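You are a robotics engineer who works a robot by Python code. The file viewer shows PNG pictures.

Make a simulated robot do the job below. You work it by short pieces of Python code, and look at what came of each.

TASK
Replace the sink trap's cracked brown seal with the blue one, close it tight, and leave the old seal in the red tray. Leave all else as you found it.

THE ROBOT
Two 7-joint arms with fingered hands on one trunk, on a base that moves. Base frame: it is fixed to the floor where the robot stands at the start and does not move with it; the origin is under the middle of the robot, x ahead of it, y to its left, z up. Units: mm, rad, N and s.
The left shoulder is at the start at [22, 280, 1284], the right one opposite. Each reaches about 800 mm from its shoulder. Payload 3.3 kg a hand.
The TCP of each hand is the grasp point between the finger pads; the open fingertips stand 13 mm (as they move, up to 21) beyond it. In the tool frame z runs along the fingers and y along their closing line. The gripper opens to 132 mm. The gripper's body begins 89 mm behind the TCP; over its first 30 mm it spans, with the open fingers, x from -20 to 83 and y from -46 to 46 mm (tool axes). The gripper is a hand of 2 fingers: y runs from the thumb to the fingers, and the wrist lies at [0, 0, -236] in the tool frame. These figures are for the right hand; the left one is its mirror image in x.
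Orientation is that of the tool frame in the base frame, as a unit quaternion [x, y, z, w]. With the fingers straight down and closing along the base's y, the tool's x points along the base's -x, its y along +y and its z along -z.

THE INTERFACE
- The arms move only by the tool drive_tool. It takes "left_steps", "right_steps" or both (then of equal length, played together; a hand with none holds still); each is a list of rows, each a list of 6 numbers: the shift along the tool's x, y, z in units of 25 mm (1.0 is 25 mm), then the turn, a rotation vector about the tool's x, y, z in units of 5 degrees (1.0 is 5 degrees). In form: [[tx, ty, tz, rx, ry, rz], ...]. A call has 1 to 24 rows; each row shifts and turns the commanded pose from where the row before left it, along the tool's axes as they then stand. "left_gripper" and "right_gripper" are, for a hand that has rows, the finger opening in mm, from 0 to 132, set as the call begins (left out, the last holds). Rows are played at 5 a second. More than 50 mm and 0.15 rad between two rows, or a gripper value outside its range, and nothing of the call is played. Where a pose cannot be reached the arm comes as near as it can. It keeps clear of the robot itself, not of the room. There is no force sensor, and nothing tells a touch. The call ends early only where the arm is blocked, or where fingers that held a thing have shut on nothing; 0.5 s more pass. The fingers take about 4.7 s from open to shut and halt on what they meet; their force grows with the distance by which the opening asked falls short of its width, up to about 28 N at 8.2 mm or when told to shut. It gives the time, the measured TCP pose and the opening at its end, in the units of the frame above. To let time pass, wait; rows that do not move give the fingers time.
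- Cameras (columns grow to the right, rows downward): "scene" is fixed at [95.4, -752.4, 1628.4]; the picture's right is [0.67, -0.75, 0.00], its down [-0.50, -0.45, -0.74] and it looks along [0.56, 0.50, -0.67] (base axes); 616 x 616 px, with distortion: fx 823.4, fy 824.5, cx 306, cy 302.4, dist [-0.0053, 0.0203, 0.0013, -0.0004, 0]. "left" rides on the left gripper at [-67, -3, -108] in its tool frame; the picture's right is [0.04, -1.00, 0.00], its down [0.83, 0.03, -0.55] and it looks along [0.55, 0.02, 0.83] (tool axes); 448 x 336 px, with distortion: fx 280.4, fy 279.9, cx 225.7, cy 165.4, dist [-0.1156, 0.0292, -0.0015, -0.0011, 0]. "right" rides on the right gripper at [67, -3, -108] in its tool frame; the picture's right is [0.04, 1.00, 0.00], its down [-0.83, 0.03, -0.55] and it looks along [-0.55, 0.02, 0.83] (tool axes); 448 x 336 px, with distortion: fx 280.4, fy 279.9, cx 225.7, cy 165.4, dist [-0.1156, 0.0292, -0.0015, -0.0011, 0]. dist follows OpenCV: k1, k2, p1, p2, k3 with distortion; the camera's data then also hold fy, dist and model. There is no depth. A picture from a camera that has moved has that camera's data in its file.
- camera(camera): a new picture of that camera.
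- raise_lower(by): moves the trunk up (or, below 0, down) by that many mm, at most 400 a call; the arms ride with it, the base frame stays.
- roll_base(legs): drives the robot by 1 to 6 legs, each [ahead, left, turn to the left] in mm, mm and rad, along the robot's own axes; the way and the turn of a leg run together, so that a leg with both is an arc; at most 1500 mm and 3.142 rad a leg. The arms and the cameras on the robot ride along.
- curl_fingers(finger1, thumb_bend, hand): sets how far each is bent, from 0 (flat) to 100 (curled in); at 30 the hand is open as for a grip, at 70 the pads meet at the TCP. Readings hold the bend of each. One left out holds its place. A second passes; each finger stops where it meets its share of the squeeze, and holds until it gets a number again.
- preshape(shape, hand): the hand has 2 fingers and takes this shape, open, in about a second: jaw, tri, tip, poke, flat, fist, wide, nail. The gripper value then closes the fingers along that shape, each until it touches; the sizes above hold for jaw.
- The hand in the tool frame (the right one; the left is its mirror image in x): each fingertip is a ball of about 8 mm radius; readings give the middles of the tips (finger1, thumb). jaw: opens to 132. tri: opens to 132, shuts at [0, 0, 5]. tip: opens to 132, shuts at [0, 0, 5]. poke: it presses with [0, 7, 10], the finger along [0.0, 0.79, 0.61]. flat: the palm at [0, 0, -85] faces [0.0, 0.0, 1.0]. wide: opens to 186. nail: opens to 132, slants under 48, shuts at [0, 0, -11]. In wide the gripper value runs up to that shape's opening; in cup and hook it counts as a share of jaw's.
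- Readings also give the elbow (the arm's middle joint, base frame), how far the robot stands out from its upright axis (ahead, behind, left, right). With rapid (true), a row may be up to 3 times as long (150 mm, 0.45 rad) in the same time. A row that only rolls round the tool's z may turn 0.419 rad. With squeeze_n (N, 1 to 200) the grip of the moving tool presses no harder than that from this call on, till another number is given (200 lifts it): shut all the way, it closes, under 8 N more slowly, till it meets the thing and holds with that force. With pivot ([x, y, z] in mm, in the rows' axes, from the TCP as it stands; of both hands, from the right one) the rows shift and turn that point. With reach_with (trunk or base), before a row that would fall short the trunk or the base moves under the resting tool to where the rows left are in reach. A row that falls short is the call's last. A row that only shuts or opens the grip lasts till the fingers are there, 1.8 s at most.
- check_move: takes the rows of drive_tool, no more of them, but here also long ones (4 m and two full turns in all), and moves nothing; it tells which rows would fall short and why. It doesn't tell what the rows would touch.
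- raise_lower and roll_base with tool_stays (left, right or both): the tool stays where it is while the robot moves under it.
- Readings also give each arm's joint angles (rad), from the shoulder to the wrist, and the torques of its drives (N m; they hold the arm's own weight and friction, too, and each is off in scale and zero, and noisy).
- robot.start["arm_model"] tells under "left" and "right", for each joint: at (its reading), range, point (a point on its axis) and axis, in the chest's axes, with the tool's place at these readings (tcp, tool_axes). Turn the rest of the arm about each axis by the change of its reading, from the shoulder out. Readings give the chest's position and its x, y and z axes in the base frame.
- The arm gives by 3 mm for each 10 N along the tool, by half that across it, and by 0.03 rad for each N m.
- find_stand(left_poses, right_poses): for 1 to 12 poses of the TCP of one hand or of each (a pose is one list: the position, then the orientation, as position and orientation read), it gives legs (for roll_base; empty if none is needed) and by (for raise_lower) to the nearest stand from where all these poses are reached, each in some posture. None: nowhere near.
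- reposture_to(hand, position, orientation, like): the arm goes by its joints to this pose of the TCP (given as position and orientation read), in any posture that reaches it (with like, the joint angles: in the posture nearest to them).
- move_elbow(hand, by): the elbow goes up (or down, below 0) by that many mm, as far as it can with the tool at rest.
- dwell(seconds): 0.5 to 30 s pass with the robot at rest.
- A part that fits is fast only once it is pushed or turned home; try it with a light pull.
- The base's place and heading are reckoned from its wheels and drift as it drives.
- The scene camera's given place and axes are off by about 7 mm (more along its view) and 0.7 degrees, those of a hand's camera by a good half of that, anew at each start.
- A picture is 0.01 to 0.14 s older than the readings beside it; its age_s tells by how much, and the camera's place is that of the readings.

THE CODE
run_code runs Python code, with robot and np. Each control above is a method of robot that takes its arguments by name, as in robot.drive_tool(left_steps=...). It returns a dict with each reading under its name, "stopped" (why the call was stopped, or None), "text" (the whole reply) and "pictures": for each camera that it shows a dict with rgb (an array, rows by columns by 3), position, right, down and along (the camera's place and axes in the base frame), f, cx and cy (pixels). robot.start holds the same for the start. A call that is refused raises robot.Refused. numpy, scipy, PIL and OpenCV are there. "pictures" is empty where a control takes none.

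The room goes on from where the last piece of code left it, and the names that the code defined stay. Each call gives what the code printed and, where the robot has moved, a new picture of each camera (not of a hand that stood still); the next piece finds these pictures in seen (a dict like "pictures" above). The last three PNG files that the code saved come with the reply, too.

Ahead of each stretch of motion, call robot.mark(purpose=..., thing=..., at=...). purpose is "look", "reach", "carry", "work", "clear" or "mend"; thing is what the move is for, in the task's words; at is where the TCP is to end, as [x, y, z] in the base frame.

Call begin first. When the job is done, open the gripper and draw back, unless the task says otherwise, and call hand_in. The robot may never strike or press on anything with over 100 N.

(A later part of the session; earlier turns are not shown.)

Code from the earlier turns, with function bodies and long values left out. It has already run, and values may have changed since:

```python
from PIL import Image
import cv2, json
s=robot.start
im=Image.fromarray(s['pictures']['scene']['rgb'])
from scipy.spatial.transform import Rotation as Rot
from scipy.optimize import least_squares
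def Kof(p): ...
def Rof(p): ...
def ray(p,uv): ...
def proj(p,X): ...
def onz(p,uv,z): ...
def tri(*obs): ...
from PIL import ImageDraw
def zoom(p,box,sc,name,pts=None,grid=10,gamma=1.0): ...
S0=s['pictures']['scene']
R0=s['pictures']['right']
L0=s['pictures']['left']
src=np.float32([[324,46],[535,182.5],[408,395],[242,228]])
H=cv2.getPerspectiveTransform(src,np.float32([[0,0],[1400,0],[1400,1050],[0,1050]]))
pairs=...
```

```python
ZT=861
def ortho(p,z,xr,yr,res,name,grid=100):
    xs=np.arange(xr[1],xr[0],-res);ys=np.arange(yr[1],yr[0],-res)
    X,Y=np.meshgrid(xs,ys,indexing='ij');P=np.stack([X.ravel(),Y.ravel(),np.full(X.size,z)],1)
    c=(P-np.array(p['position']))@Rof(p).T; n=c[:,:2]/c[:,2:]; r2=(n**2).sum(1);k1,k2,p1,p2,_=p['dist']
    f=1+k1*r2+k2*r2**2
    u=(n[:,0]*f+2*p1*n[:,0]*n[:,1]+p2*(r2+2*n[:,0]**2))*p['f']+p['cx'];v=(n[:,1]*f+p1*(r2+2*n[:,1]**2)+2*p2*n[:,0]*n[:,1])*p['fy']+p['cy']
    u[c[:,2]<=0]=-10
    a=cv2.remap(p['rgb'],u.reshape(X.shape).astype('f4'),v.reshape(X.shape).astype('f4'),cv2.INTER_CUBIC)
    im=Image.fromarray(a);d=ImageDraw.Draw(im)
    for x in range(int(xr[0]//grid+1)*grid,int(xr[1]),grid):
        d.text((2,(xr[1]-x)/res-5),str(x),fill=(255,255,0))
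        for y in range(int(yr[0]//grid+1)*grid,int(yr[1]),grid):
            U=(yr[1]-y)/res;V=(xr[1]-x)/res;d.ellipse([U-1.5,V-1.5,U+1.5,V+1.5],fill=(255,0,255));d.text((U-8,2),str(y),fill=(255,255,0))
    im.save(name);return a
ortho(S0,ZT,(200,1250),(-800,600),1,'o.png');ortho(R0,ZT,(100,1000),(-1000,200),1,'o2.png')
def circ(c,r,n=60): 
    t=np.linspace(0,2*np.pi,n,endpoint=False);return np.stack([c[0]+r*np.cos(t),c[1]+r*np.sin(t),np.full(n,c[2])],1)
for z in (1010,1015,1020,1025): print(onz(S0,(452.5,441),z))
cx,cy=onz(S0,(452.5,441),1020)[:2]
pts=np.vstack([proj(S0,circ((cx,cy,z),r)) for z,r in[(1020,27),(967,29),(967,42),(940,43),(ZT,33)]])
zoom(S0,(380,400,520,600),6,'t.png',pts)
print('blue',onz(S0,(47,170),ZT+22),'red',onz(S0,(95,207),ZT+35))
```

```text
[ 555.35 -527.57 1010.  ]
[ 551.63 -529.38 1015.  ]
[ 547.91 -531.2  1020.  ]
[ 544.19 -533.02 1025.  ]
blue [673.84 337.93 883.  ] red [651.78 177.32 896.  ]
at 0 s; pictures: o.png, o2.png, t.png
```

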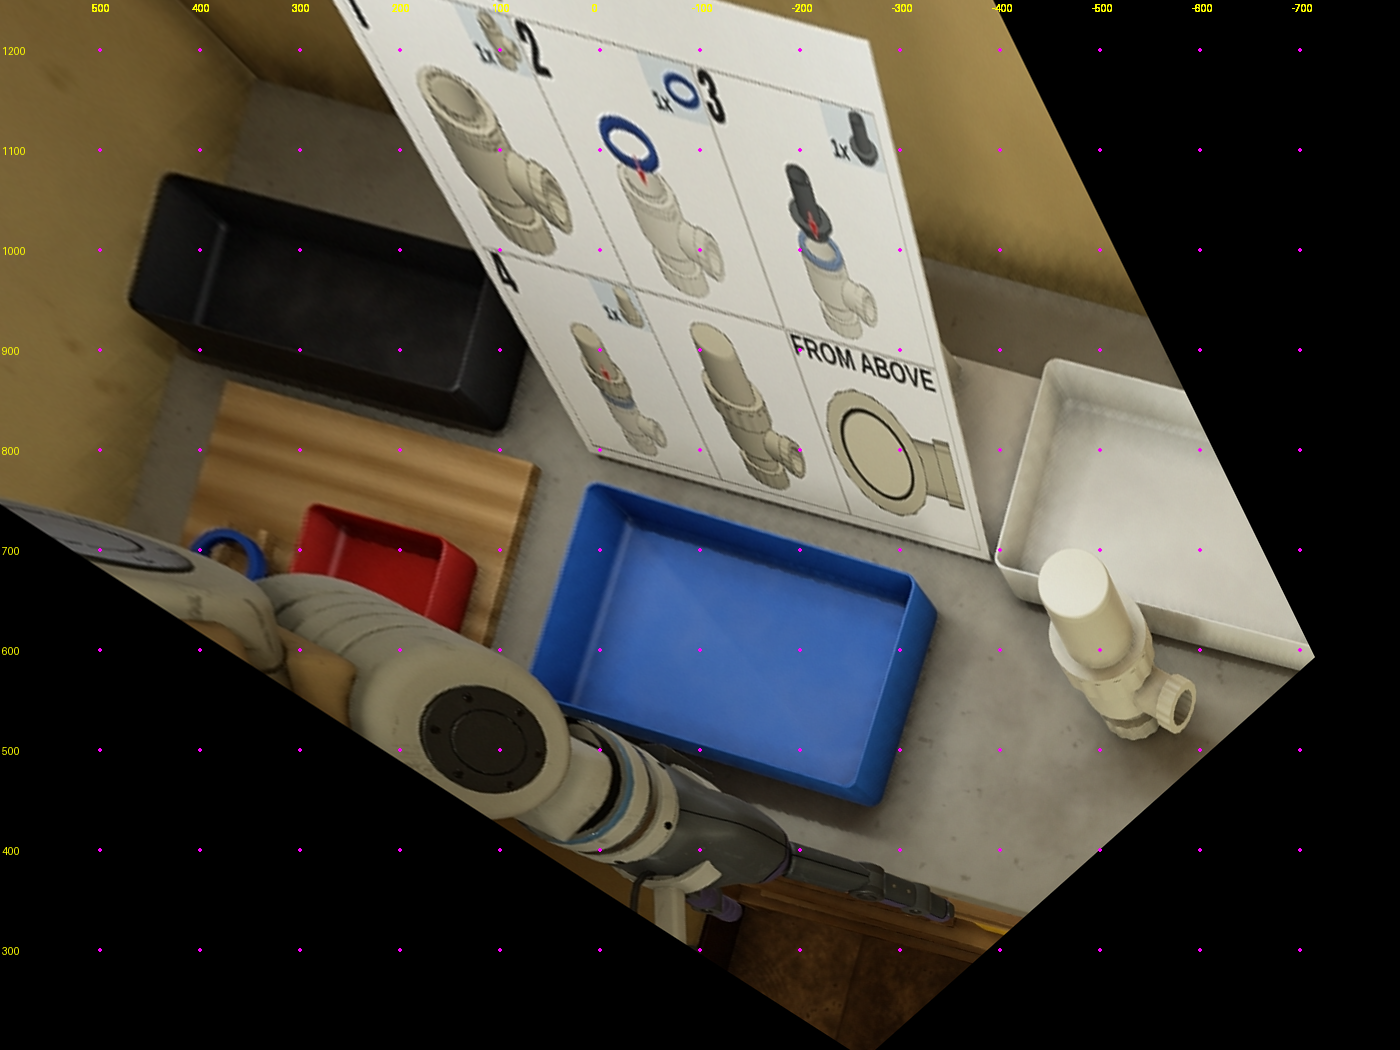

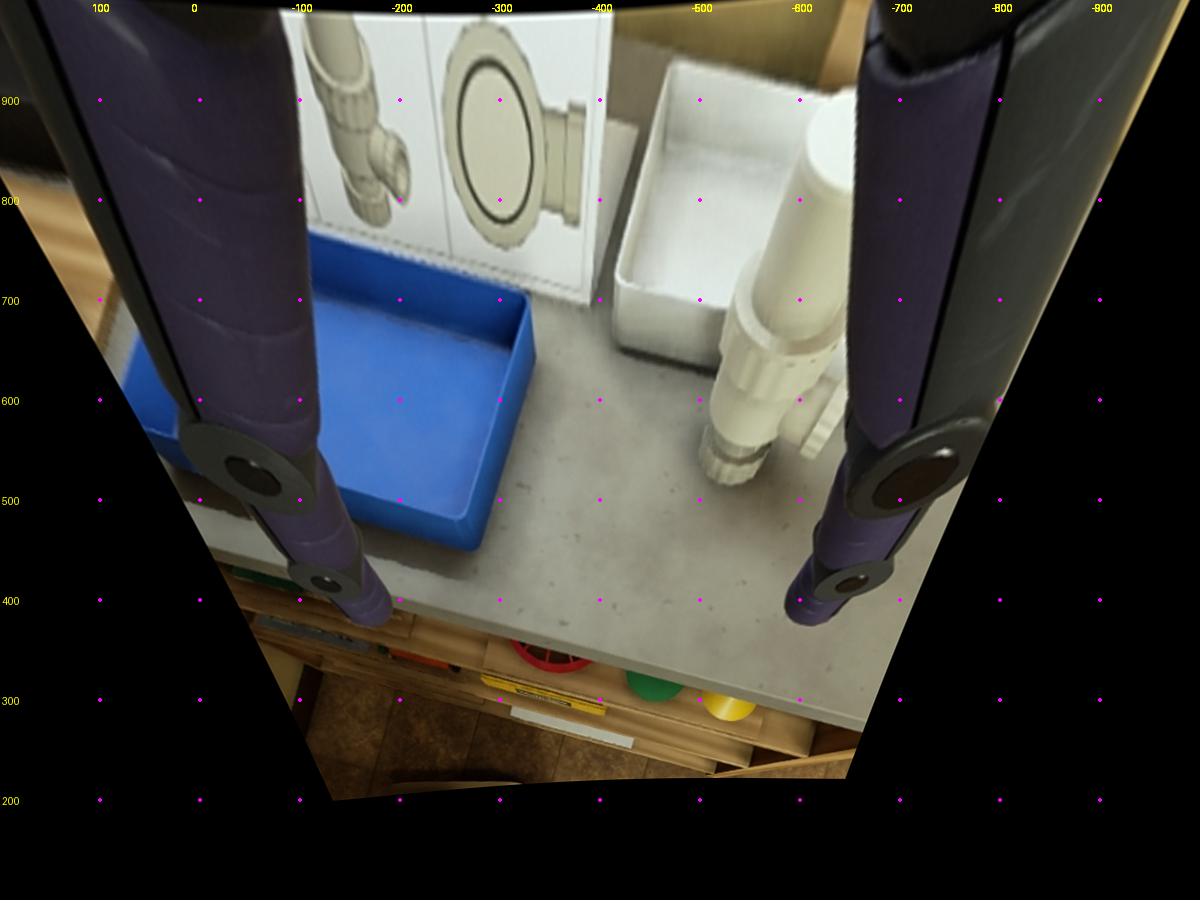

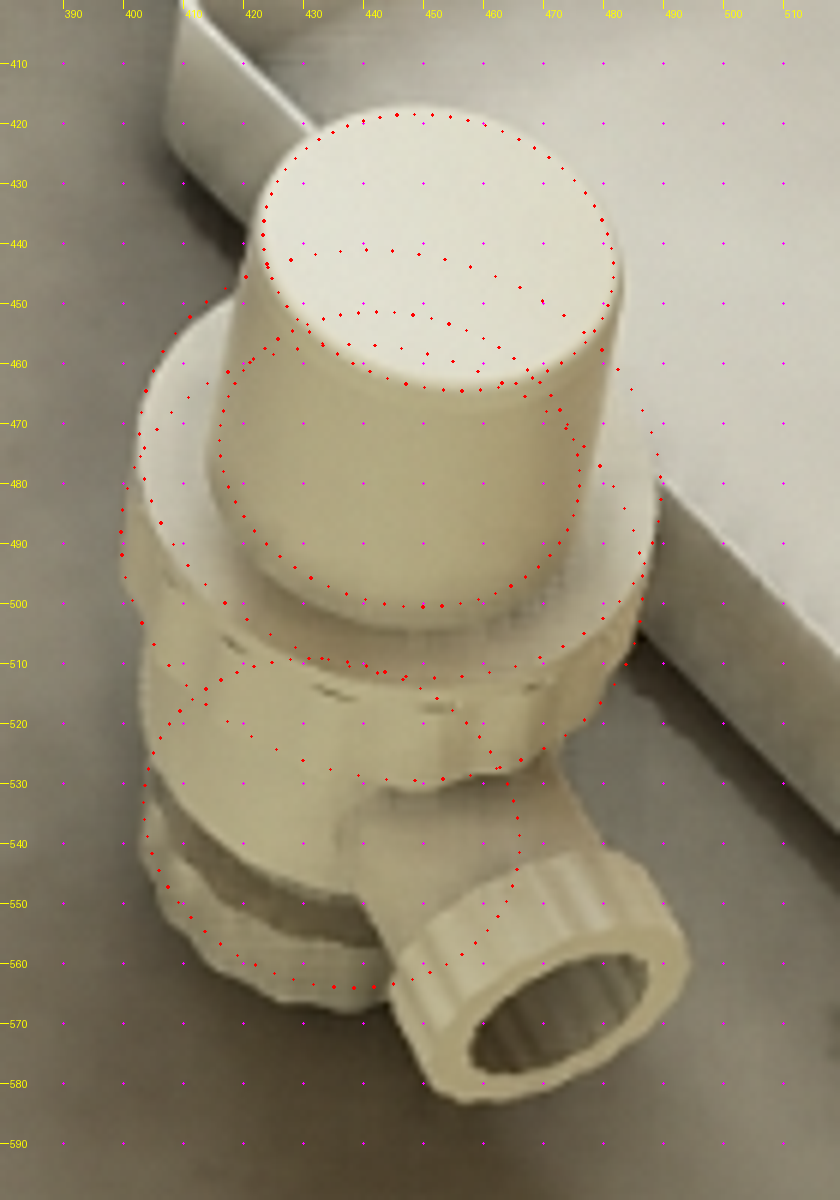

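```python
e=[onz(R0,q,ZT) for q in[(0,42),(200,96),(350,142)]];print(e)
e2=[onz(S0,q,ZT) for q in[(216,615),(180,555)]];print(e2)
TH=-np.arctan2(e[2][0]-e[0][0],e[2][1]-e[0][1]);print(np.degrees(TH))
U=np.array([np.cos(TH),np.sin(TH),0]);V=np.array([-np.sin(TH),np.cos(TH),0]);Z=np.array([0,0,1.])
def uv(P): return np.array([P@U,P@V,P[2]])
def W(u,v,z): return u*U+v*V+z*Z
print([uv(x) for x in e+e2])
for z in(0,100,200,300):
    print(z,'L',[onz(L0,q,z)[:2] for q in[(220,20),(152,45),(160,28),(180,22),(265,19),(283,27),(288,45),(284,125)]])
    print('  R',[onz(R0,q,z)[:2] for q in[(290,1),(310,5),(340,8),(390,10)]])
print('shelf foot',[uv(onz(R0,q,0)) for q in[(120,4),(240,42),(420,108)]], 'L',[uv(onz(L0,q,0)) for q in[(400,1),(447,12)]])
print('wall foot',[uv(onz(L0,q,0)) for q in[(65,10),(72,130)]],'rear',[uv(onz(L0,q,0)) for q in[(100,195),(170,220),(30,285),(5,320)]])
print('wall at counter',[uv(onz(S0,q,ZT)) for q in[(40,140),(256,77),(500,265),(610,335)]])
print('shelf side',[uv(onz(R0,q,z)) for q,z in[((118,3),0),((0,27),700)]])
print('card',[uv(onz(S0,q,ZT)) for q in[(407.5,394),(242,228)]])
print('white tray',[uv(onz(S0,q,ZT)) for q in[(408,425),(490,510),(585,610)]],[uv(onz(S0,q,ZT+40)) for q in[(411,399),(490,480)]])
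print('blue tray',[uv(onz(S0,q,ZT)) for q in[(200,464),(348,396)]],[uv(onz(S0,q,ZT+40)) for q in[(198,442),(349,371),(228,237)]])
print('red',[uv(onz(S0,q,ZT+35)) for q in[(104,175),(138,215),(92,232)]])
```

```text
[array([ 268.05, -661.52,  861.  ]), array([ 332.41, -414.78,  861.  ]), array([ 390.13, -200.2 ,  861.  ])]
[array([ 332.64, -422.18,  861.  ]), array([ 352.99, -346.63,  861.  ])]
-14.82238879197948
[array([ 428.36, -570.93,  861.  ]), array([ 427.46, -315.94,  861.  ]), array([428.36, -93.73, 861.  ]), array([ 429.58, -323.03,  861.  ]), array([ 429.92, -244.79,  861.  ])]
0 L [array([229.67,  -3.91]), array([145.91, 290.59]), array([211.7 , 245.95]), array([230.01, 160.12]), array([ 227.34, -187.4 ]), array([ 194.69, -262.8 ]), array([ 121.87, -288.04]), array([-255.36, -294.4 ])]
  R [array([ 240.76, -137.75]), array([249.28, -57.55]), array([250.47,  63.75]), array([239.15, 270.64])]
100 L [array([239.22,  -6.23]), array([162.16, 264.75]), array([222.69, 223.68]), array([239.54, 144.7 ]), array([ 237.08, -175.06]), array([ 207.04, -244.44]), array([ 140.03, -267.66]), array([-207.06, -273.51])]
  R [array([ 238.05, -158.39]), array([245.86, -84.83]), array([246.95,  26.42]), array([236.57, 216.18])]
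200 L [array([248.78,  -8.54]), array([178.4 , 238.91]), array([233.68, 201.4 ]), array([249.06, 129.28]), array([ 246.82, -162.72]), array([ 219.39, -226.07]), array([ 158.2 , -247.28]), array([-158.77, -252.63])]
  R [array([ 235.34, -179.04]), array([ 242.44, -112.12]), array([243.43, -10.91]), array([233.99, 161.73])]
300 L [array([258.33, -10.86]), array([194.65, 213.07]), array([244.67, 179.13]), array([258.59, 113.87]), array([ 256.56, -150.38]), array([ 231.74, -207.71]), array([ 176.36, -226.9 ]), array([-110.47, -231.74])]
  R [array([ 232.63, -199.68]), array([ 239.03, -139.4 ]), array([239.92, -48.24]), array([231.41, 107.27])]
shelf foot [array([ 468.52, -697.25,    0.  ]), array([ 472.31, -206.2 ,    0.  ]), array([473.89, 711.09,   0.  ])] L [array([ 474., -643.,    0.]), array([ 493.07, -866.29,    0.  ])]
wall foot [array([139.59, 689.83,   0.  ]), array([-425.84,  692.28,    0.  ])] rear [array([-835.35,  559.66,    0.  ]), array([-942.45,  129.  ,    0.  ]), array([-1997.76,  1212.12,     0.  ]), array([-2761.45,  1623.03,     0.  ])]
wall at counter [array([597.51, 635.78, 861.  ]), array([1044.46,  631.54,  861.  ]), array([1038.87,  -77.54,  861.  ]), array([1059.08, -267.24,  861.  ])]
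shelf side [array([ 467.01, -705.36,    0.  ]), array([ 461.23, -684.26,  700.  ])]
card [array([ 767. , -200.5,  861. ]), array([767.51, 209.55, 861.  ])]
white tray [array([ 736.55, -239.53,  861.  ]), array([ 736.69, -381.78,  861.  ]), array([ 735.68, -518.6 ,  861.  ])] [array([ 740.4 , -235.05,  901.  ]), array([ 738.87, -370.79,  901.  ])]
blue tray [array([ 501.84, -153.26,  861.  ]), array([ 703.4 , -162.51,  861.  ])] [array([ 502.79, -154.04,  901.  ]), array([ 705.96, -158.68,  901.  ]), array([714.48, 154.35, 901.  ])]
red [array([631.41, 413.35, 896.  ]), array([630.8 , 282.82, 896.  ]), array([556.32, 281.16, 896.  ])]
at 0 s; pictures: none, as the robot has not moved
```

```python
AM=s['arm_model']
def fk(hand,q,full=False):
    m=AM[hand];R=np.eye(3);t=np.zeros(3);pts=[];axs=[]
    for i in range(7):
        p=np.array(m['point'][i]);a=np.array(m['axis'][i]);a=a/np.linalg.norm(a)
        pts.append(R@p+t);axs.append(R@a)
        Ri=cv2.Rodrigues(a*(q[i]-m['at'][i]))[0]
        t=R@(p-Ri@p)+t;R=R@Ri
    P=R@np.array(m['tcp'])+t;O=R@np.array(m['tool_axes']).T
    return (P,O,np.array(pts),np.array(axs)) if full else (P,O)
def ik(hand,P,O,q0,margin=0.05,w=0.3):
    rg=np.array(AM[hand]['range']);lo=rg[:,0]+margin;hi=rg[:,1]-margin;q0=np.clip(q0,lo+1e-4,hi-1e-4)
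    def f(q):
        p,o=fk(hand,q);return np.r_[p-P,200*Rot.from_matrix(o@O.T).as_rotvec(),w*(q-q0)]
    def J(q):
        p,o,pts,axs=fk(hand,q,True);return np.vstack([np.cross(axs,p-pts).T,200*axs.T,w*np.eye(7)])
    r=least_squares(f,q0,J,bounds=(lo,hi),max_nfev=60);return r.x,float(np.linalg.norm(r.fun[:6]))
for h in('left','right'):
    q=np.array(AM[h]['at'])
    for e_ in(0.035,0.3,0.6,1.0,1.5,2.0,2.5):
        out=[]
        for j5 in(0,-0.7,-1.4):
            q[3]=e_;q[4]=j5;P,O,pts,axs=fk(h,q,True);out.append(round(np.linalg.norm(pts[5]-pts[1])))
        print(h,e_,out)
    P,O,pts,axs=fk(h,np.zeros(7),True);print(P,O,pts,axs,sep='\n')
print(uv(np.array([546,-532,861])),uv(np.array([674,338,883])))
```

```text
left 0.035 [561, 546, 507]
left 0.3 [562, 548, 509]
left 0.6 [552, 538, 501]
left 1.0 [519, 506, 474]
left 1.5 [449, 439, 415]
left 2.0 [351, 346, 333]
left 2.5 [231, 233, 236]
[  18.69  281.33 -795.94]
[[ 0.  1.  0.]
 [ 1. -0. -0.]
 [-0.  0. -1.]]
[[  16.5   216.9     0.5 ]
 [  16.46  283.      0.39]
 [  16.69  282.81  -86.96]
 [  45.57  282.39 -290.7 ]
 [  17.81  281.98 -488.83]
 [  18.    281.82 -559.62]
 [  18.18  281.72 -614.62]]
[[ 0. -1.  0.]
 [ 1.  0.  0.]
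 [-0.  0.  1.]
 [-0. -1.  0.]
 [ 1. -0.  0.]
 [-0. -1.  0.]
 [-0.  0.  1.]]
right 0.035 [561, 546, 507]
right 0.3 [562, 548, 509]
right 0.6 [552, 538, 501]
right 1.0 [519, 506, 474]
right 1.5 [449, 439, 415]
right 2.0 [351, 346, 333]
right 2.5 [231, 233, 236]
[  18.7  -279.15 -794.87]
[[-0.  1.  0.]
 [ 1.  0. -0.]
 [-0.  0. -1.]]
[[  16.5  -211.4     1.4 ]
 [  16.42 -277.4     1.48]
 [  16.7  -277.6   -85.95]
 [  45.63 -277.97 -289.68]
 [  17.89 -278.43 -487.68]
 [  18.09 -278.66 -558.45]
 [  18.26 -278.76 -613.45]]
[[ 0. -1.  0.]
 [-1.  0. -0.]
 [ 0. -0. -1.]
 [-0. -1.  0.]
 [-1. -0. -0.]
 [-0. -1.  0.]
 [ 0. -0. -1.]]
[ 663.93 -374.62  861.  ] [565.1  499.18 883.  ]
at 0 s; pictures: none, as the robot has not moved
```

```python
def frame(z,x):
    z=np.array(z,float);z/=np.linalg.norm(z);x=np.array(x,float);x=x-z*(x@z);x/=np.linalg.norm(x);return np.stack([x,np.cross(z,x),z],1)
def hdir(a): a=np.radians(a);return np.cos(a)*U+np.sin(a)*V
def pose7(P,O): return [float(x) for x in list(P)+list(Rot.from_matrix(O).as_quat())]
def topL(cam,tilt=0):  # cam: direction (deg, counter frame) in which the camera stands off
    t=np.radians(tilt);return frame(-Z*np.cos(t)+hdir(cam)*np.sin(t),-hdir(cam))
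def sideR(a,t): t=np.radians(t);return frame(hdir(a)*np.cos(t)-Z*np.sin(t),Z)
T=W(664,-375,0)
hold=pose7(T+Z*914,sideR(88,8))
def fs(**k):
    r=robot.find_stand(**k);print({a:b for a,b in r.items() if a in('legs','by')},r['text'][:300].replace('\n',' | '))
fs(left_poses=[pose7(T+Z*995,topL(90)),pose7(T+Z*1085,topL(90))],right_poses=[hold])
fs(left_poses=[pose7(T+Z*995,topL(90)),pose7(T+Z*1085,topL(90)),pose7(W(563,499,885),topL(90))],right_poses=[hold])
fs(left_poses=[pose7(T+Z*965,topL(90)),pose7(W(563,499,885),topL(90))])
fs(left_poses=[pose7(T+Z*965,topL(90)),pose7(W(584,330,900),topL(90))],right_poses=[hold])
for z in (1100,900,700,500,400,300):
    fs(left_poses=[pose7([1200,280,z],topL(90))])
```

```text
{'legs': None, 'by': None} legs: None | by: None
{'legs': None, 'by': None} legs: None | by: None
{'legs': [[150.0, -75.0, 0.0], [0.0, 0.0, -1.571]], 'by': -100.0} legs: [[150.0, -75.0, 0.0], [0.0, 0.0, -1.571]] | by: -100.0
{'legs': None, 'by': None} legs: None | by: None
{'legs': None, 'by': None} legs: None | by: None
{'legs': None, 'by': None} legs: None | by: None
{'legs': None, 'by': None} legs: None | by: None
{'legs': None, 'by': None} legs: None | by: None
{'legs': None, 'by': None} legs: None | by: None
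{'legs': None, 'by': None} legs: None | by: None
at 0 s; pictures: scene
```

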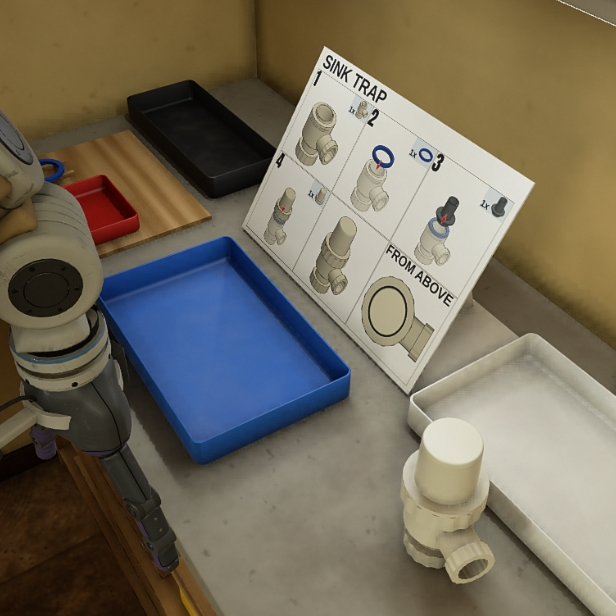

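```python
def topR(cam,tilt=0):
    t=np.radians(tilt);return frame(-Z*np.cos(t)+hdir(cam)*np.sin(t),hdir(cam))
def sideL(a,t): t=np.radians(t);return frame(hdir(a)*np.cos(t)-Z*np.sin(t),-Z)
def fs(n,**k):
    r=robot.find_stand(**k);L=r['legs']
    print(n,L,r['by'],'uv',uv(np.array([L[0][0],L[0][1],0]))[:2] if L else None)
fs('Ltop',left_poses=[pose7(T+Z*995,topL(90)),pose7(T+Z*1085,topL(90))])
fs('Rhold',right_poses=[hold])
fs('Rhold80',right_poses=[pose7(T+Z*914,sideR(80,8))])
fs('Rtop',right_poses=[pose7(T+Z*995,topR(180)),pose7(T+Z*1085,topR(180))])
fs('Lhold',left_poses=[pose7(T+Z*914,sideL(-60,8))])
fs('A',left_poses=[pose7(T+Z*914,sideL(-60,8))],right_poses=[pose7(T+Z*995,topR(180)),pose7(T+Z*1085,topR(180))])
fs('B',left_poses=[pose7(T+Z*995,topL(90))],right_poses=[pose7(T+Z*914,sideR(80,8))])
fs('blue',left_poses=[pose7(W(563,499,885),topL(90))])
for z in (900,700,500,300,150,50):
    fs(z,left_poses=[pose7([-200,-900,z],topL(90))])
for u in (700,740,780,820,860):
    fs(('u',u),left_poses=[pose7(W(u,-100,1000),topL(90))],right_poses=[pose7(W(u,-660,1000),topR(180))])
```

```text
Ltop [[75.0, -300.0, 0.0], [0.0, 0.0, -1.047]] 0.0 uv [ 149.25 -270.83]
Rhold [[75.0, -225.0, 0.0]] -300.0 uv [ 130.06 -198.33]
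Rhold80 [[75.0, -225.0, 0.0]] -200.0 uv [ 130.06 -198.33]
Rtop [[150.0, -75.0, 0.0]] 0.0 uv [164.2  -34.13]
Lhold [[75.0, -225.0, 0.0], [0.0, 0.0, -0.262]] -300.0 uv [ 130.06 -198.33]
A [[75.0, -375.0, 0.0]] -100.0 uv [ 168.44 -343.33]
B None None uv None
blue [[150.0, 0.0, 0.0], [0.0, 0.0, -0.262]] -100.0 uv [145.01  38.37]
900 [[-375.0, -900.0, 0.0]] 0.0 uv [-132.28 -965.98]
700 [[0.0, -975.0, 0.0]] -100.0 uv [ 249.43 -942.56]
500 [[-225.0, -1125.0, 0.0]] -100.0 uv [   70.29 -1145.12]
300 [[-525.0, -900.0, 0.0]] -500.0 uv [ -277.29 -1004.36]
150 [[-450.0, -1125.0, 0.0]] -500.0 uv [ -147.22 -1202.68]
50 [[-300.0, -1200.0, 0.0]] -500.0 uv [   16.97 -1236.82]
('u', 700) [[75.0, -375.0, 0.0], [0.0, 0.0, -0.262]] -100.0 uv [ 168.44 -343.33]
('u', 740) None None uv None
('u', 780) None None uv None
('u', 820) None None uv None
('u', 860) None None uv None
at 0 s; pictures: scene
```

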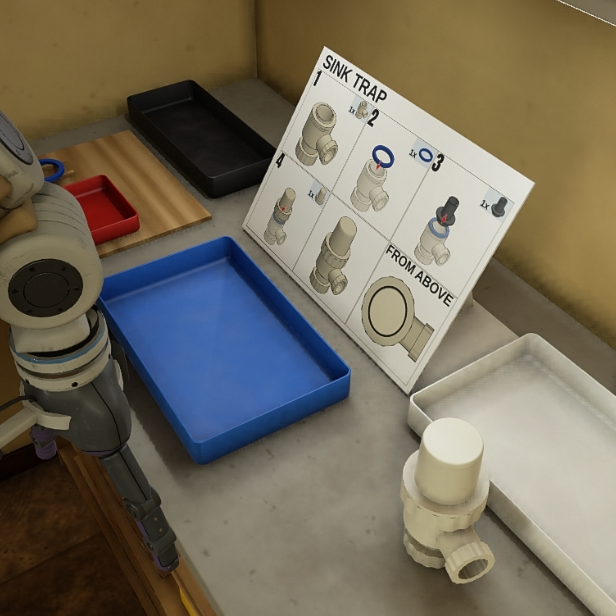

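```python
def chest_at(u,v,z,dh=0):
    R=Rot.from_euler('z',TH+np.radians(dh)).as_matrix()@Rot.from_euler('y',0.015).as_matrix();return W(u+5,v,z),R
rng=np.random.default_rng(0)
def sols(hand,P,O,ch,n=12,q0=None):
    c,R=ch;out=[];rg=np.array(AM[hand]['range'])
    for i in range(n):
        q,e=ik(hand,R.T@(P-c),R.T@O,(np.array(AM[hand]['at']) if q0 is None else q0) if i==0 else rng.uniform(rg[:,0],rg[:,1]))
        if e<1: out.append((q,uv(c+R@fk(hand,q,True)[2][3])))
    return out
ch=chest_at(185,-410,1200)
for nm,h,P,O in[('Ltop',"left",T+Z*995,topL(0)),('Ltop hi',"left",T+Z*1085,topL(0)),('hold',"right",T+Z*914,sideR(87,4))]:
    print(nm)
    for q,el in sols(h,P,O,ch,8): print('  ',q,el)
fs('B2',left_poses=[pose7(W(600,-300,995),topL(90))],right_poses=[pose7(T+Z*914,sideR(87,4))])
fs('B3',left_poses=[pose7(W(635,-375,995),topL(90))],right_poses=[pose7(W(635,-375,914),sideR(87,4))])
# outlet direction from the scene picture
ol=np.array([(457.5,573),(459,577.5),(464,578.5),(472,576.5),(481,571),(486,565),(487,560.5),(482,558.3),(474,560),(466,564),(460,569)])
oo=np.array([(494,560),(492.5,565),(488,571),(480,577),(470,581.5),(460,583.3),(454,582)])
def res(x):
    a,z,L,r1,r2=x;n=hdir(a);c=np.array([547,-532.5,z])+n*L;out=[]
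    for pts,r in((ol,r1),(oo,r2)):
        for q in pts:
            o,d=ray(S0,q);X=o+d*((c-o)@n)/(d@n);out.append(np.linalg.norm(X-c)-r)
    return out
r=least_squares(res,[-90,910,70,16,23]);print(r.x,np.std(r.fun))
a,z,L,r1,r2=r.x;n=hdir(a);t=np.linspace(0,6.28,40)
ring=np.array([547,-532.5,z])+n*L+r2*(np.outer(np.cos(t),np.cross(Z,n))+np.outer(np.sin(t),Z))
mod=np.vstack([circ((547,-532.5,z),r) for z,r in[(1021,27.5),(966,30.5),(966,41.5),(940,42.5),(893,35),(882,33),(ZT,34)]]+[ring])
zoom(S0,(380,400,520,600),6,'t.png',proj(S0,mod));zoom(R0,(60,190,170,330),8,'t2.png',proj(R0,mod))
```

```text
Ltop
Ltop hi
hold
   [ 1.16 -0.15  1.83  0.08  1.1  -1.24 -1.56] [ 470.36 -670.2  1075.77]
   [ 1.14 -0.35  1.5   0.44  1.07 -1.6  -1.48] [ 463.56 -613.91 1082.16]
   [ 0.99  0.12 -0.96  0.56 -0.99  0.78  1.76] [ 457.03 -700.48 1050.51]
   [ 1.06  0.29 -1.65  0.92  0.07  0.86  2.65] [ 454.22 -744.94 1056.4 ]
   [ 1.12  0.16 -2.18  0.67  0.88  0.79 -2.95] [ 460.36 -711.2  1057.55]
B2 [[75.0, -375.0, 0.0], [0.0, 0.0, -0.262]] -300.0 uv [ 168.44 -343.33]
B3 [[75.0, -375.0, 0.0], [0.0, 0.0, -0.524]] -200.0 uv [ 168.44 -343.33]
[-104.98  912.82   70.31   15.61   23.67] 0.5137116630468963
at 0 s; pictures: scene, t.png, t2.png
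```

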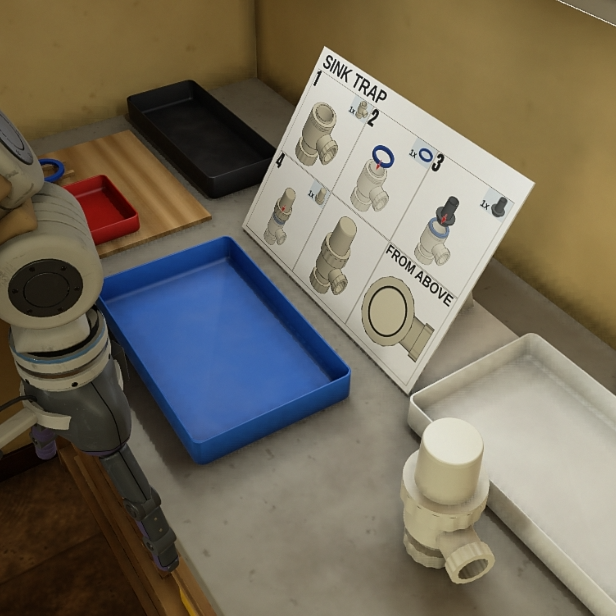

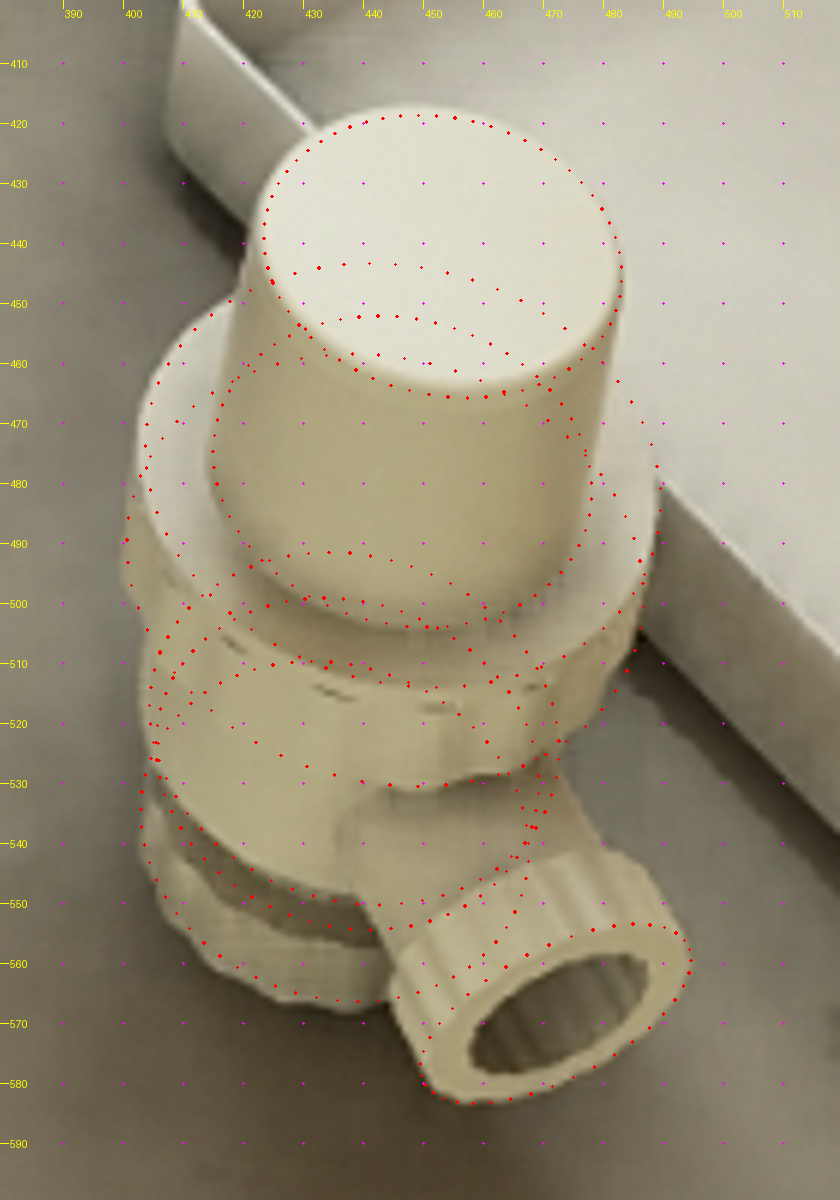

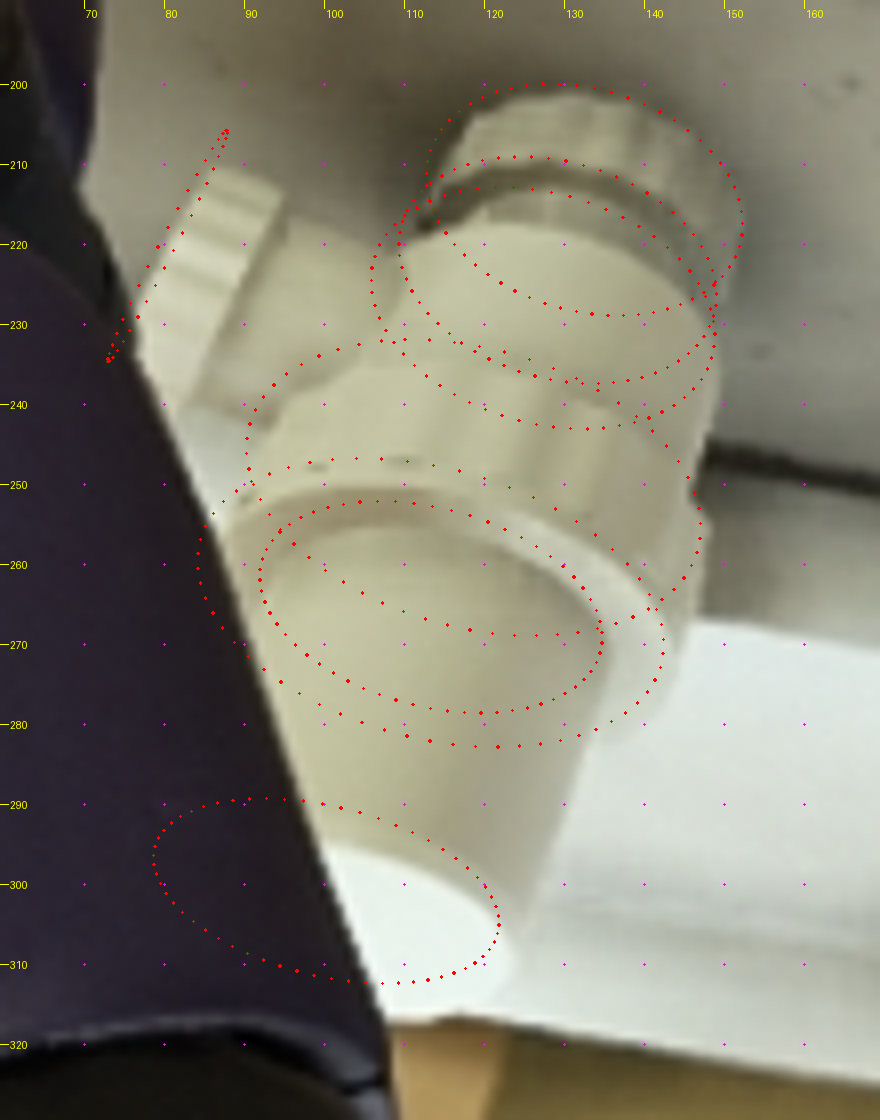

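```python
c,R=ch
P=T+Z*995;O=topL(0);print(P,O,np.linalg.det(O),c)
q,e=ik('left',R.T@(P-c),R.T@O,np.array(AM['left']['at']));print(q,e,fk('left',q)[0],R.T@(P-c))
for i in range(6):
    rg=np.array(AM['left']['range']);q,e=ik('left',R.T@(P-c),R.T@O,rng.uniform(rg[:,0],rg[:,1]));print(q,e)
print(ch[0],uv(c))
```

```text
[ 545.97 -532.39  995.  ] [[-0.97  0.26  0.  ]
 [ 0.26  0.97 -0.  ]
 [ 0.    0.   -1.  ]] 1.0 [  78.79 -444.96 1200.  ]
[ 2.11 -0.35 -2.52  0.93 -0.75  1.02 -1.64] 7.00091818305802 [ 474.61   37.73 -198.13] [ 477.02   35.   -197.87]
[ 1.58 -0.35  0.22  0.08 -1.05 -1.78  2.95] 15.20009143776533
[ 1.58 -0.35  0.22  0.08 -1.05 -1.78  2.95] 15.200091485423064
[ 1.58 -0.35  2.52  0.08 -1.42  1.96  2.95] 245.49831799428623
[ 1.02 -0.35 -0.46  1.08  0.43 -1.96  1.74] 62.93575309051987
[ 1.77 -0.35  2.52  0.22  1.42  0.78  0.1 ] 50.88902297859281
[-1.1   2.52  1.2   1.92 -0.8   0.19 -1.74] 147.38582281753398
[  78.79 -444.96 1200.  ] [ 190. -410. 1200.]
at 0 s; pictures: none, as the robot has not moved
```

```python
ch=chest_at(185,-470,1184)
for nm,h,P,O in[('Ltop',"left",T+Z*995,topL(0)),('Ltop hi',"left",T+Z*1090,topL(0)),('hold',"right",T+Z*914,sideR(75,4))]:
    print(nm)
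    for q,el in sols(h,P,O,ch,4): print('  ',q,el)
ST={'r':s};LOG=[];PICS={}
def upd(r,show=True):
    ST['r']=r;LOG.append({k:v for k,v in r.items() if k!='pictures'})
    if show:
        print('t',r['clock'],'stopped:',r['stopped'])
        for h in('left','right'):
            P,O=cur(h);print(' ',h,'uvz',uv(P),'z',uv(O[:,2]).round(3).tolist(),'x',uv(O[:,0]).round(3).tolist(),'w',r[h+'_grip_width'],'tips',r[h+'_fingertips'],'\n     q',r[h+'_joint angles'],'tq',r[h+'_joint torques'],'el',uv(np.array(r[h+'_elbow'])))
        b=r['robot x, y, heading'];print('  base uv',uv(np.array([b[0],b[1],0]))[:2],'dh',round(np.degrees(b[2]-TH),2),'chest',uv(np.array(r['chest position'])))
    return r
def cur(h):
    r=ST['r'];return np.array(r[h+'_position'],float),Rot.from_quat(r[h+'_orientation']).as_matrix()
def leg_to(u,v,dh=0):
    b=ST['r']['robot x, y, heading'];th=TH+np.radians(dh)-b[2];d=W(u,v,0)[:2]-np.array(b[:2]);a=b[2]+th/2
    k=np.sinc(th/2/np.pi);return [float((np.cos(a)*d[0]+np.sin(a)*d[1])/k),float((-np.sin(a)*d[0]+np.cos(a)*d[1])/k),float(th)]
def mark(p,t,at): robot.mark(purpose=p,thing=t,at=[round(float(x),1) for x in at])
mark('reach','sink trap',W(410,-360,1142))
lg=leg_to(128,-330);print(lg)
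r=upd(robot.roll_base(legs=[lg]));print(r['pictures'].keys())
```

```text
Ltop
   [ 2.09 -0.23 -2.36  0.91 -1.12  0.93 -1.99] [ 460.49 -271.09 1302.37]
Ltop hi
hold
   [ 0.63 -0.35  0.48  0.81 -1.34 -0.57  1.2 ] [ 387.46 -659.77  972.59]
   [ 0.99  0.28 -1.56  1.21  0.08  0.38  2.61] [ 446.07 -800.75 1025.82]
[84.23397551418853, -342.1052041642677, -0.2576994874307468]
t 2.4 stopped: None
  left uvz [ 412.45 -357.38 1142.9 ] z [-0.002, 0.002, -1.0] x [-1.0, -0.012, 0.002] w 132.0 tips [[-0.3, 74.0, 5.2], [-0.5, -75.0, 5.5]] 
     q [2.197, -0.237, -1.573, 1.517, -1.438, 0.606, -1.344] tq [14.1, 4.53, 4.35, -1.82, 0.22, 0.0, -0.07] el [ 375.27 -147.3  1445.2 ]
  right uvz [ 406.25 -713.51 1100.3 ] z [-0.002, -0.0, -1.0] x [-1.0, -0.01, 0.002] w 131.8 tips [[-0.1, 74.4, 6.0], [-0.2, -73.7, 5.3]] 
     q [-0.265, 2.288, 0.386, 2.32, -1.082, 0.499, 1.115] tq [7.6, 6.46, 3.81, -2.45, -0.15, -0.05, -0.04] el [ 236.12 -823.08 1468.4 ]
  base uv [ 129.22 -331.16] dh 0.73 chest [ 134.91 -333.9  1282.7 ]
dict_keys([])
at 2 s; pictures: scene, right, left
```

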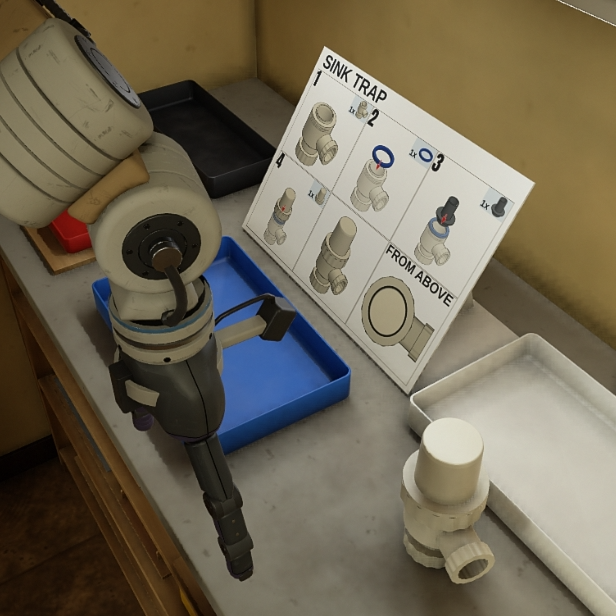

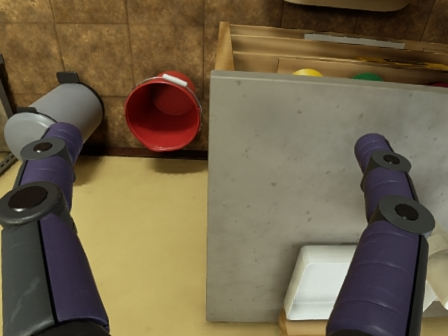

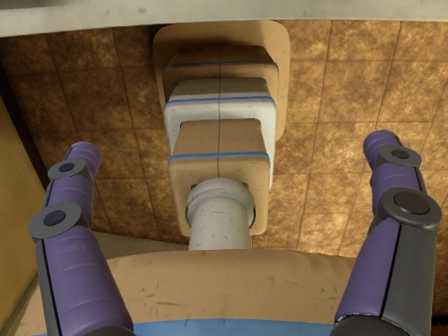

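```python
PICS['a']=dict(seen)
R1=seen['right'];L1=seen['left']
print('edge',[uv(onz(R1,q,ZT)) for q in[(211,70),(330,77),(447,88)]],[uv(onz(L1,q,ZT)) for q in[(5,37),(220,20),(440,21)]])
print('shelf',[uv(onz(R1,q,0)) for q in[(230,24),(440,42)]],'base',uv(onz(R1,(350,9),150)))
def marg(h,q): rg=np.array(AM[h]['range']);return np.minimum(q-rg[:,0],rg[:,1]-q)
qL=np.array([2.09,-0.23,-2.36,0.91,-1.12,0.93,-1.99]);qR=np.array([0.99,0.28,-1.56,1.21,0.08,0.38,2.61])
def best(h,P,O,ch,q0):
    c,R=ch
    for m in(0.3,0.25,0.2,0.15,0.1,0.05,0.01):
        q,e=ik(h,R.T@(P-c),R.T@O,q0,margin=m,w=0.1)
        if e<1: return m
    return -round(e)
for (u,v,dh) in[(185,-470,0),(185,-520,0),(175,-470,-6),(170,-440,-10),(175,-500,-5)]:
    for z in(1150,1190,1230,1270):
        ch=chest_at(u,v,z,dh)
        print(u,v,dh,z,[best('left',P,topL(60),ch,qL) for P in(T+Z*965,T+Z*1000,T+Z*1085,W(540,-260,910),W(540,-260,1085))],best('right',T+Z*914,sideR(75,4),ch,qR))
```

```text
edge [array([ 429.68, -729.48,  861.  ]), array([ 428.8 , -580.18,  861.  ]), array([ 429.09, -413.69,  861.  ])] [array([437.93, -57.82, 861.  ]), array([ 440.34, -352.06,  861.  ]), array([ 440.25, -645.78,  861.  ])]
shelf [array([ 464.99, -692.57,    0.  ]), array([457.31, 208.09,   0.  ])] base [ 369.53 -285.43  150.  ]
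185 -470 0 1150 [0.15, 0.1, -12, 0.3, 0.3] 0.3
185 -470 0 1190 [0.2, 0.15, -3, 0.3, 0.3] 0.3
185 -470 0 1230 [0.2, 0.2, 0.1, 0.3, 0.3] 0.3
185 -470 0 1270 [0.2, 0.2, 0.15, 0.3, 0.3] 0.3
185 -520 0 1150 [0.25, 0.2, -8, 0.3, 0.25] 0.3
185 -520 0 1190 [0.3, 0.25, 0.05, 0.3, 0.3] 0.3
185 -520 0 1230 [0.3, 0.3, 0.2, 0.3, 0.3] 0.3
185 -520 0 1270 [0.3, 0.3, 0.25, 0.3, 0.3] 0.25
175 -470 -6 1150 [0.25, 0.2, -7, 0.3, 0.25] 0.3
175 -470 -6 1190 [0.3, 0.25, 0.1, 0.3, 0.3] 0.3
175 -470 -6 1230 [0.3, 0.3, 0.2, 0.3, 0.3] 0.3
175 -470 -6 1270 [0.3, 0.3, 0.25, 0.3, 0.3] -6
170 -440 -10 1150 [0.25, 0.25, -6, 0.3, 0.25] 0.3
170 -440 -10 1190 [0.3, 0.3, 0.1, 0.3, 0.3] 0.3
170 -440 -10 1230 [0.3, 0.3, 0.2, 0.3, 0.3] 0.25
170 -440 -10 1270 [0.3, 0.3, 0.25, 0.3, 0.3] -14
175 -500 -5 1150 [0.25, 0.25, -6, 0.3, 0.25] 0.3
175 -500 -5 1190 [0.3, 0.25, 0.1, 0.3, 0.25] 0.3
175 -500 -5 1230 [0.3, 0.3, 0.2, 0.3, 0.3] 0.25
175 -500 -5 1270 [0.3, 0.3, 0.25, 0.3, 0.3] -10
at 2 s; pictures: none, as the robot has not moved
```

```python
mark('reach','sink trap',W(470,-522,1093))
r=upd(robot.roll_base(legs=[leg_to(186,-495)]),False);print(r['stopped'])
r=upd(robot.raise_lower(by=-50))
```

```text
None
t 5.7 stopped: None
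  left uvz [ 467.1  -525.59 1093.2 ] z [-0.002, 0.002, -1.0] x [-1.0, 0.002, 0.002] w 132.0 tips [[-0.3, 74.0, 5.2], [-0.5, -75.0, 5.5]] 
     q [2.199, -0.246, -1.56, 1.51, -1.452, 0.599, -1.346] tq [13.08, 4.38, 4.12, -2.05, 0.19, -0.1, -0.07] el [ 434.26 -311.99 1392.8 ]
  right uvz [ 457.16 -881.27 1050.2 ] z [-0.002, -0.0, -1.0] x [-1.0, 0.002, 0.002] w 131.8 tips [[-0.1, 74.4, 6.0], [-0.2, -73.7, 5.3]] 
     q [-0.218, 2.334, 0.302, 2.325, -1.005, 0.501, 1.115] tq [6.7, 6.3, 3.62, -2.71, 0.04, -0.06, -0.09] el [ 281.07 -983.94 1430.2 ]
  base uv [ 187.68 -495.79] dh -0.13 chest [ 192.   -497.64 1234.5 ]
at 6 s; pictures: scene, right, left
```

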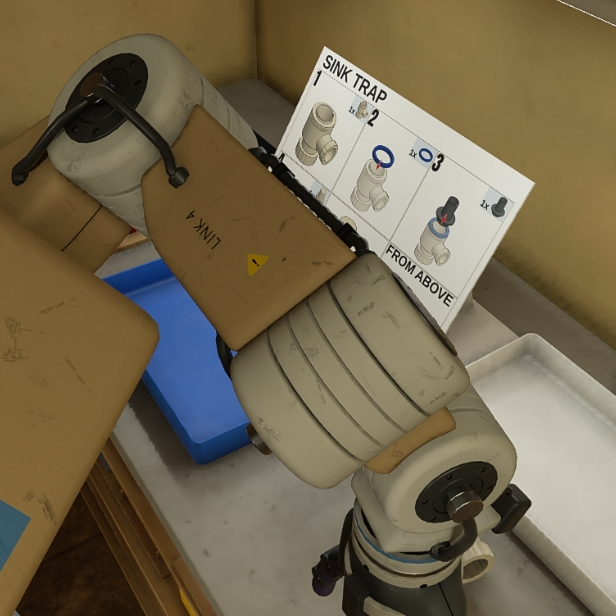

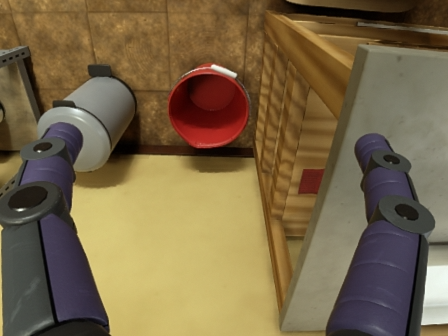

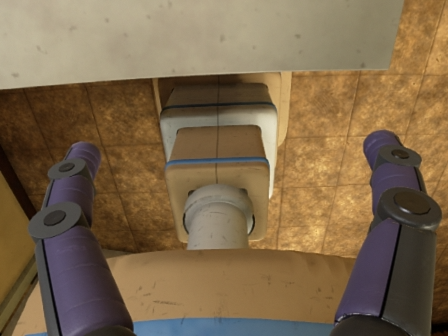

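```python
PICS['b']=dict(seen)
from scipy.interpolate import PchipInterpolator, CubicSpline
from scipy.spatial.transform import Slerp, RotationSpline
def ease(n,ramp=0.3):
    t=(np.arange(n)+.5)/n;w=np.sin(np.pi/2*np.clip(np.minimum(t,1-t)/ramp,0,1));return np.cumsum(w)/w.sum()
def dense(poses,blend=25,N=600):
    Ps=np.array([p for p,o in poses]);Rs=Rot.from_matrix([o for p,o in poses])
    d=np.hypot(np.linalg.norm(np.diff(Ps,axis=0),axis=1),150*(Rs[:-1].inv()*Rs[1:]).magnitude())+1e-6
    k=np.r_[0,np.cumsum(d)];t=np.linspace(0,k[-1],N)
    P=np.stack([np.interp(t,k,Ps[:,i]) for i in range(3)],1);Q=Slerp(k,Rs)(t).as_quat()
    for i in range(1,N):
        if Q[i]@Q[i-1]<0:Q[i]*=-1
    if len(poses)>2 and blend>0:
        A=np.hstack([P,Q]);B=A.copy();h=int(blend/k[-1]*N)
        for i in range(N):
            w=min(h,i,N-1-i);B[i]=A[i-w:i+w+1].mean(0)
        P=B[:,:3];Q=B[:,3:]
    return P,Rot.from_quat(Q)
def path(poses,n,blend=25,ramp=0.3):
    P,Rs=dense(poses,blend);t=np.linspace(0,1,len(P));e=np.clip(ease(n,ramp),0,1)
    Pp=np.stack([np.interp(e,t,P[:,i]) for i in range(3)],1);Oo=Slerp(t,Rs)(e).as_matrix()
    return [poses[0]]+list(zip(Pp,Oo))
def rows(ps):
    out=[]
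    for (p0,o0),(p1,o1) in zip(ps[:-1],ps[1:]):
        out.append([float(x) for x in np.r_[o0.T@(p1-p0)/25,np.degrees(Rot.from_matrix(o0.T@o1).as_rotvec())/5]])
    return out
def rmax(rw): a=np.array(rw);return np.linalg.norm(a[:,:3],axis=1).max()*25,np.radians(np.linalg.norm(a[:,3:],axis=1).max()*5)
pl=path([cur('left'),(T+Z*1075,topL(-40))],20)
OR=sideR(75,4)
pr=path([cur('right'),(T+Z*914-OR[:,2]*115,OR)],20,ramp=0.2)
rl,rr=rows(pl),rows(pr);print(rmax(rl),rmax(rr))
print(robot.check_move(left_steps=rl,right_steps=rr)['text'])
def lowest(P,O,h,w=132):
    sx=1 if h=='right' else -1
    pts=np.array([[0,w/2+17,13],[0,-w/2-17,13],[83*sx,0,-89],[0,0,-236]]);return [uv(P+O@x).round() for x in pts]
for (P,O),(P2,O2) in list(zip(pr,pl))[::2]: print(uv(P).round(),lowest(P,O,'right'),uv(P2).round())
```

```text
(np.float64(15.870483764221104), np.float64(0.04445513101377871)) (np.float64(26.386162562348446), np.float64(0.12942915444889783))
right hand would fall short: row 12, 13, 14, 15, 16, 17, 18, 19, 20 (row 12: joint 1, 2 at its end (1 is at the shoulder); short by 9.0 mm and 0.035 rad; another posture of the arm reaches the last pose; with reach_with the robot looks for a place from which the rows are in reach)
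left fingertips at the last pose, as now bent (base frame): [[606.0, -488.0, 1071.0], [485.0, -574.0, 1071.0]]
right fingertips at the last pose, as now bent (base frame): [[556.0, -663.0, 922.0], [427.0, -590.0, 922.0]]
[ 457. -881. 1050.] [array([ 457., -798., 1037.]), array([ 457., -964., 1037.]), array([ 374., -881., 1139.]), array([ 458., -881., 1286.])] [ 467. -526. 1093.]
[ 465. -864. 1045.] [array([ 470., -780., 1036.]), array([ 459., -946., 1027.]), array([ 386., -864., 1137.]), array([ 476., -878., 1280.])] [ 474. -521. 1093.]
[ 484. -822. 1031.] [array([ 501., -740., 1033.]), array([ 463., -899., 1004.]), array([ 415., -825., 1132.]), array([ 515., -872., 1259.])] [ 491. -507. 1091.]
[ 504. -776. 1016.] [array([ 536., -699., 1028.]), array([ 468., -843.,  981.]), array([ 448., -784., 1123.]), array([ 550., -867., 1229.])] [ 515. -489. 1089.]
[ 525. -730. 1001.] [array([ 571., -662., 1020.]), array([ 474., -783.,  962.]), array([ 479., -747., 1113.]), array([ 576., -861., 1190.])] [ 540. -470. 1086.]
[ 546. -684.  986.] [array([ 604., -628., 1008.]), array([ 482., -721.,  946.]), array([ 510., -711., 1099.]), array([ 593., -851., 1146.])] [ 566. -450. 1084.]
[ 566. -637.  971.] [array([ 636., -596.,  993.]), array([ 493., -657.,  935.]), array([ 538., -677., 1083.]), array([ 600., -834., 1098.])] [ 591. -431. 1082.]
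[ 587. -591.  956.] [array([ 665., -565.,  975.]), array([ 508., -593.,  927.]), array([ 564., -644., 1063.]), array([ 599., -808., 1047.])] [ 616. -412. 1079.]
[ 608. -545.  941.] [array([ 690., -535.,  953.]), array([ 527., -530.,  923.]), array([ 587., -611., 1042.]), array([ 591., -773.,  998.])] [ 640. -393. 1077.]
[ 627. -503.  928.] [array([ 710., -507.,  931.]), array([ 548., -474.,  921.]), array([ 606., -579., 1020.]), array([ 579., -733.,  955.])] [ 658. -380. 1076.]
[ 634. -486.  922.] [array([ 718., -495.,  921.]), array([ 557., -452.,  921.]), array([ 613., -566., 1011.]), array([ 573., -713.,  938.])] [ 664. -375. 1075.]
at 6 s; pictures: scene
```

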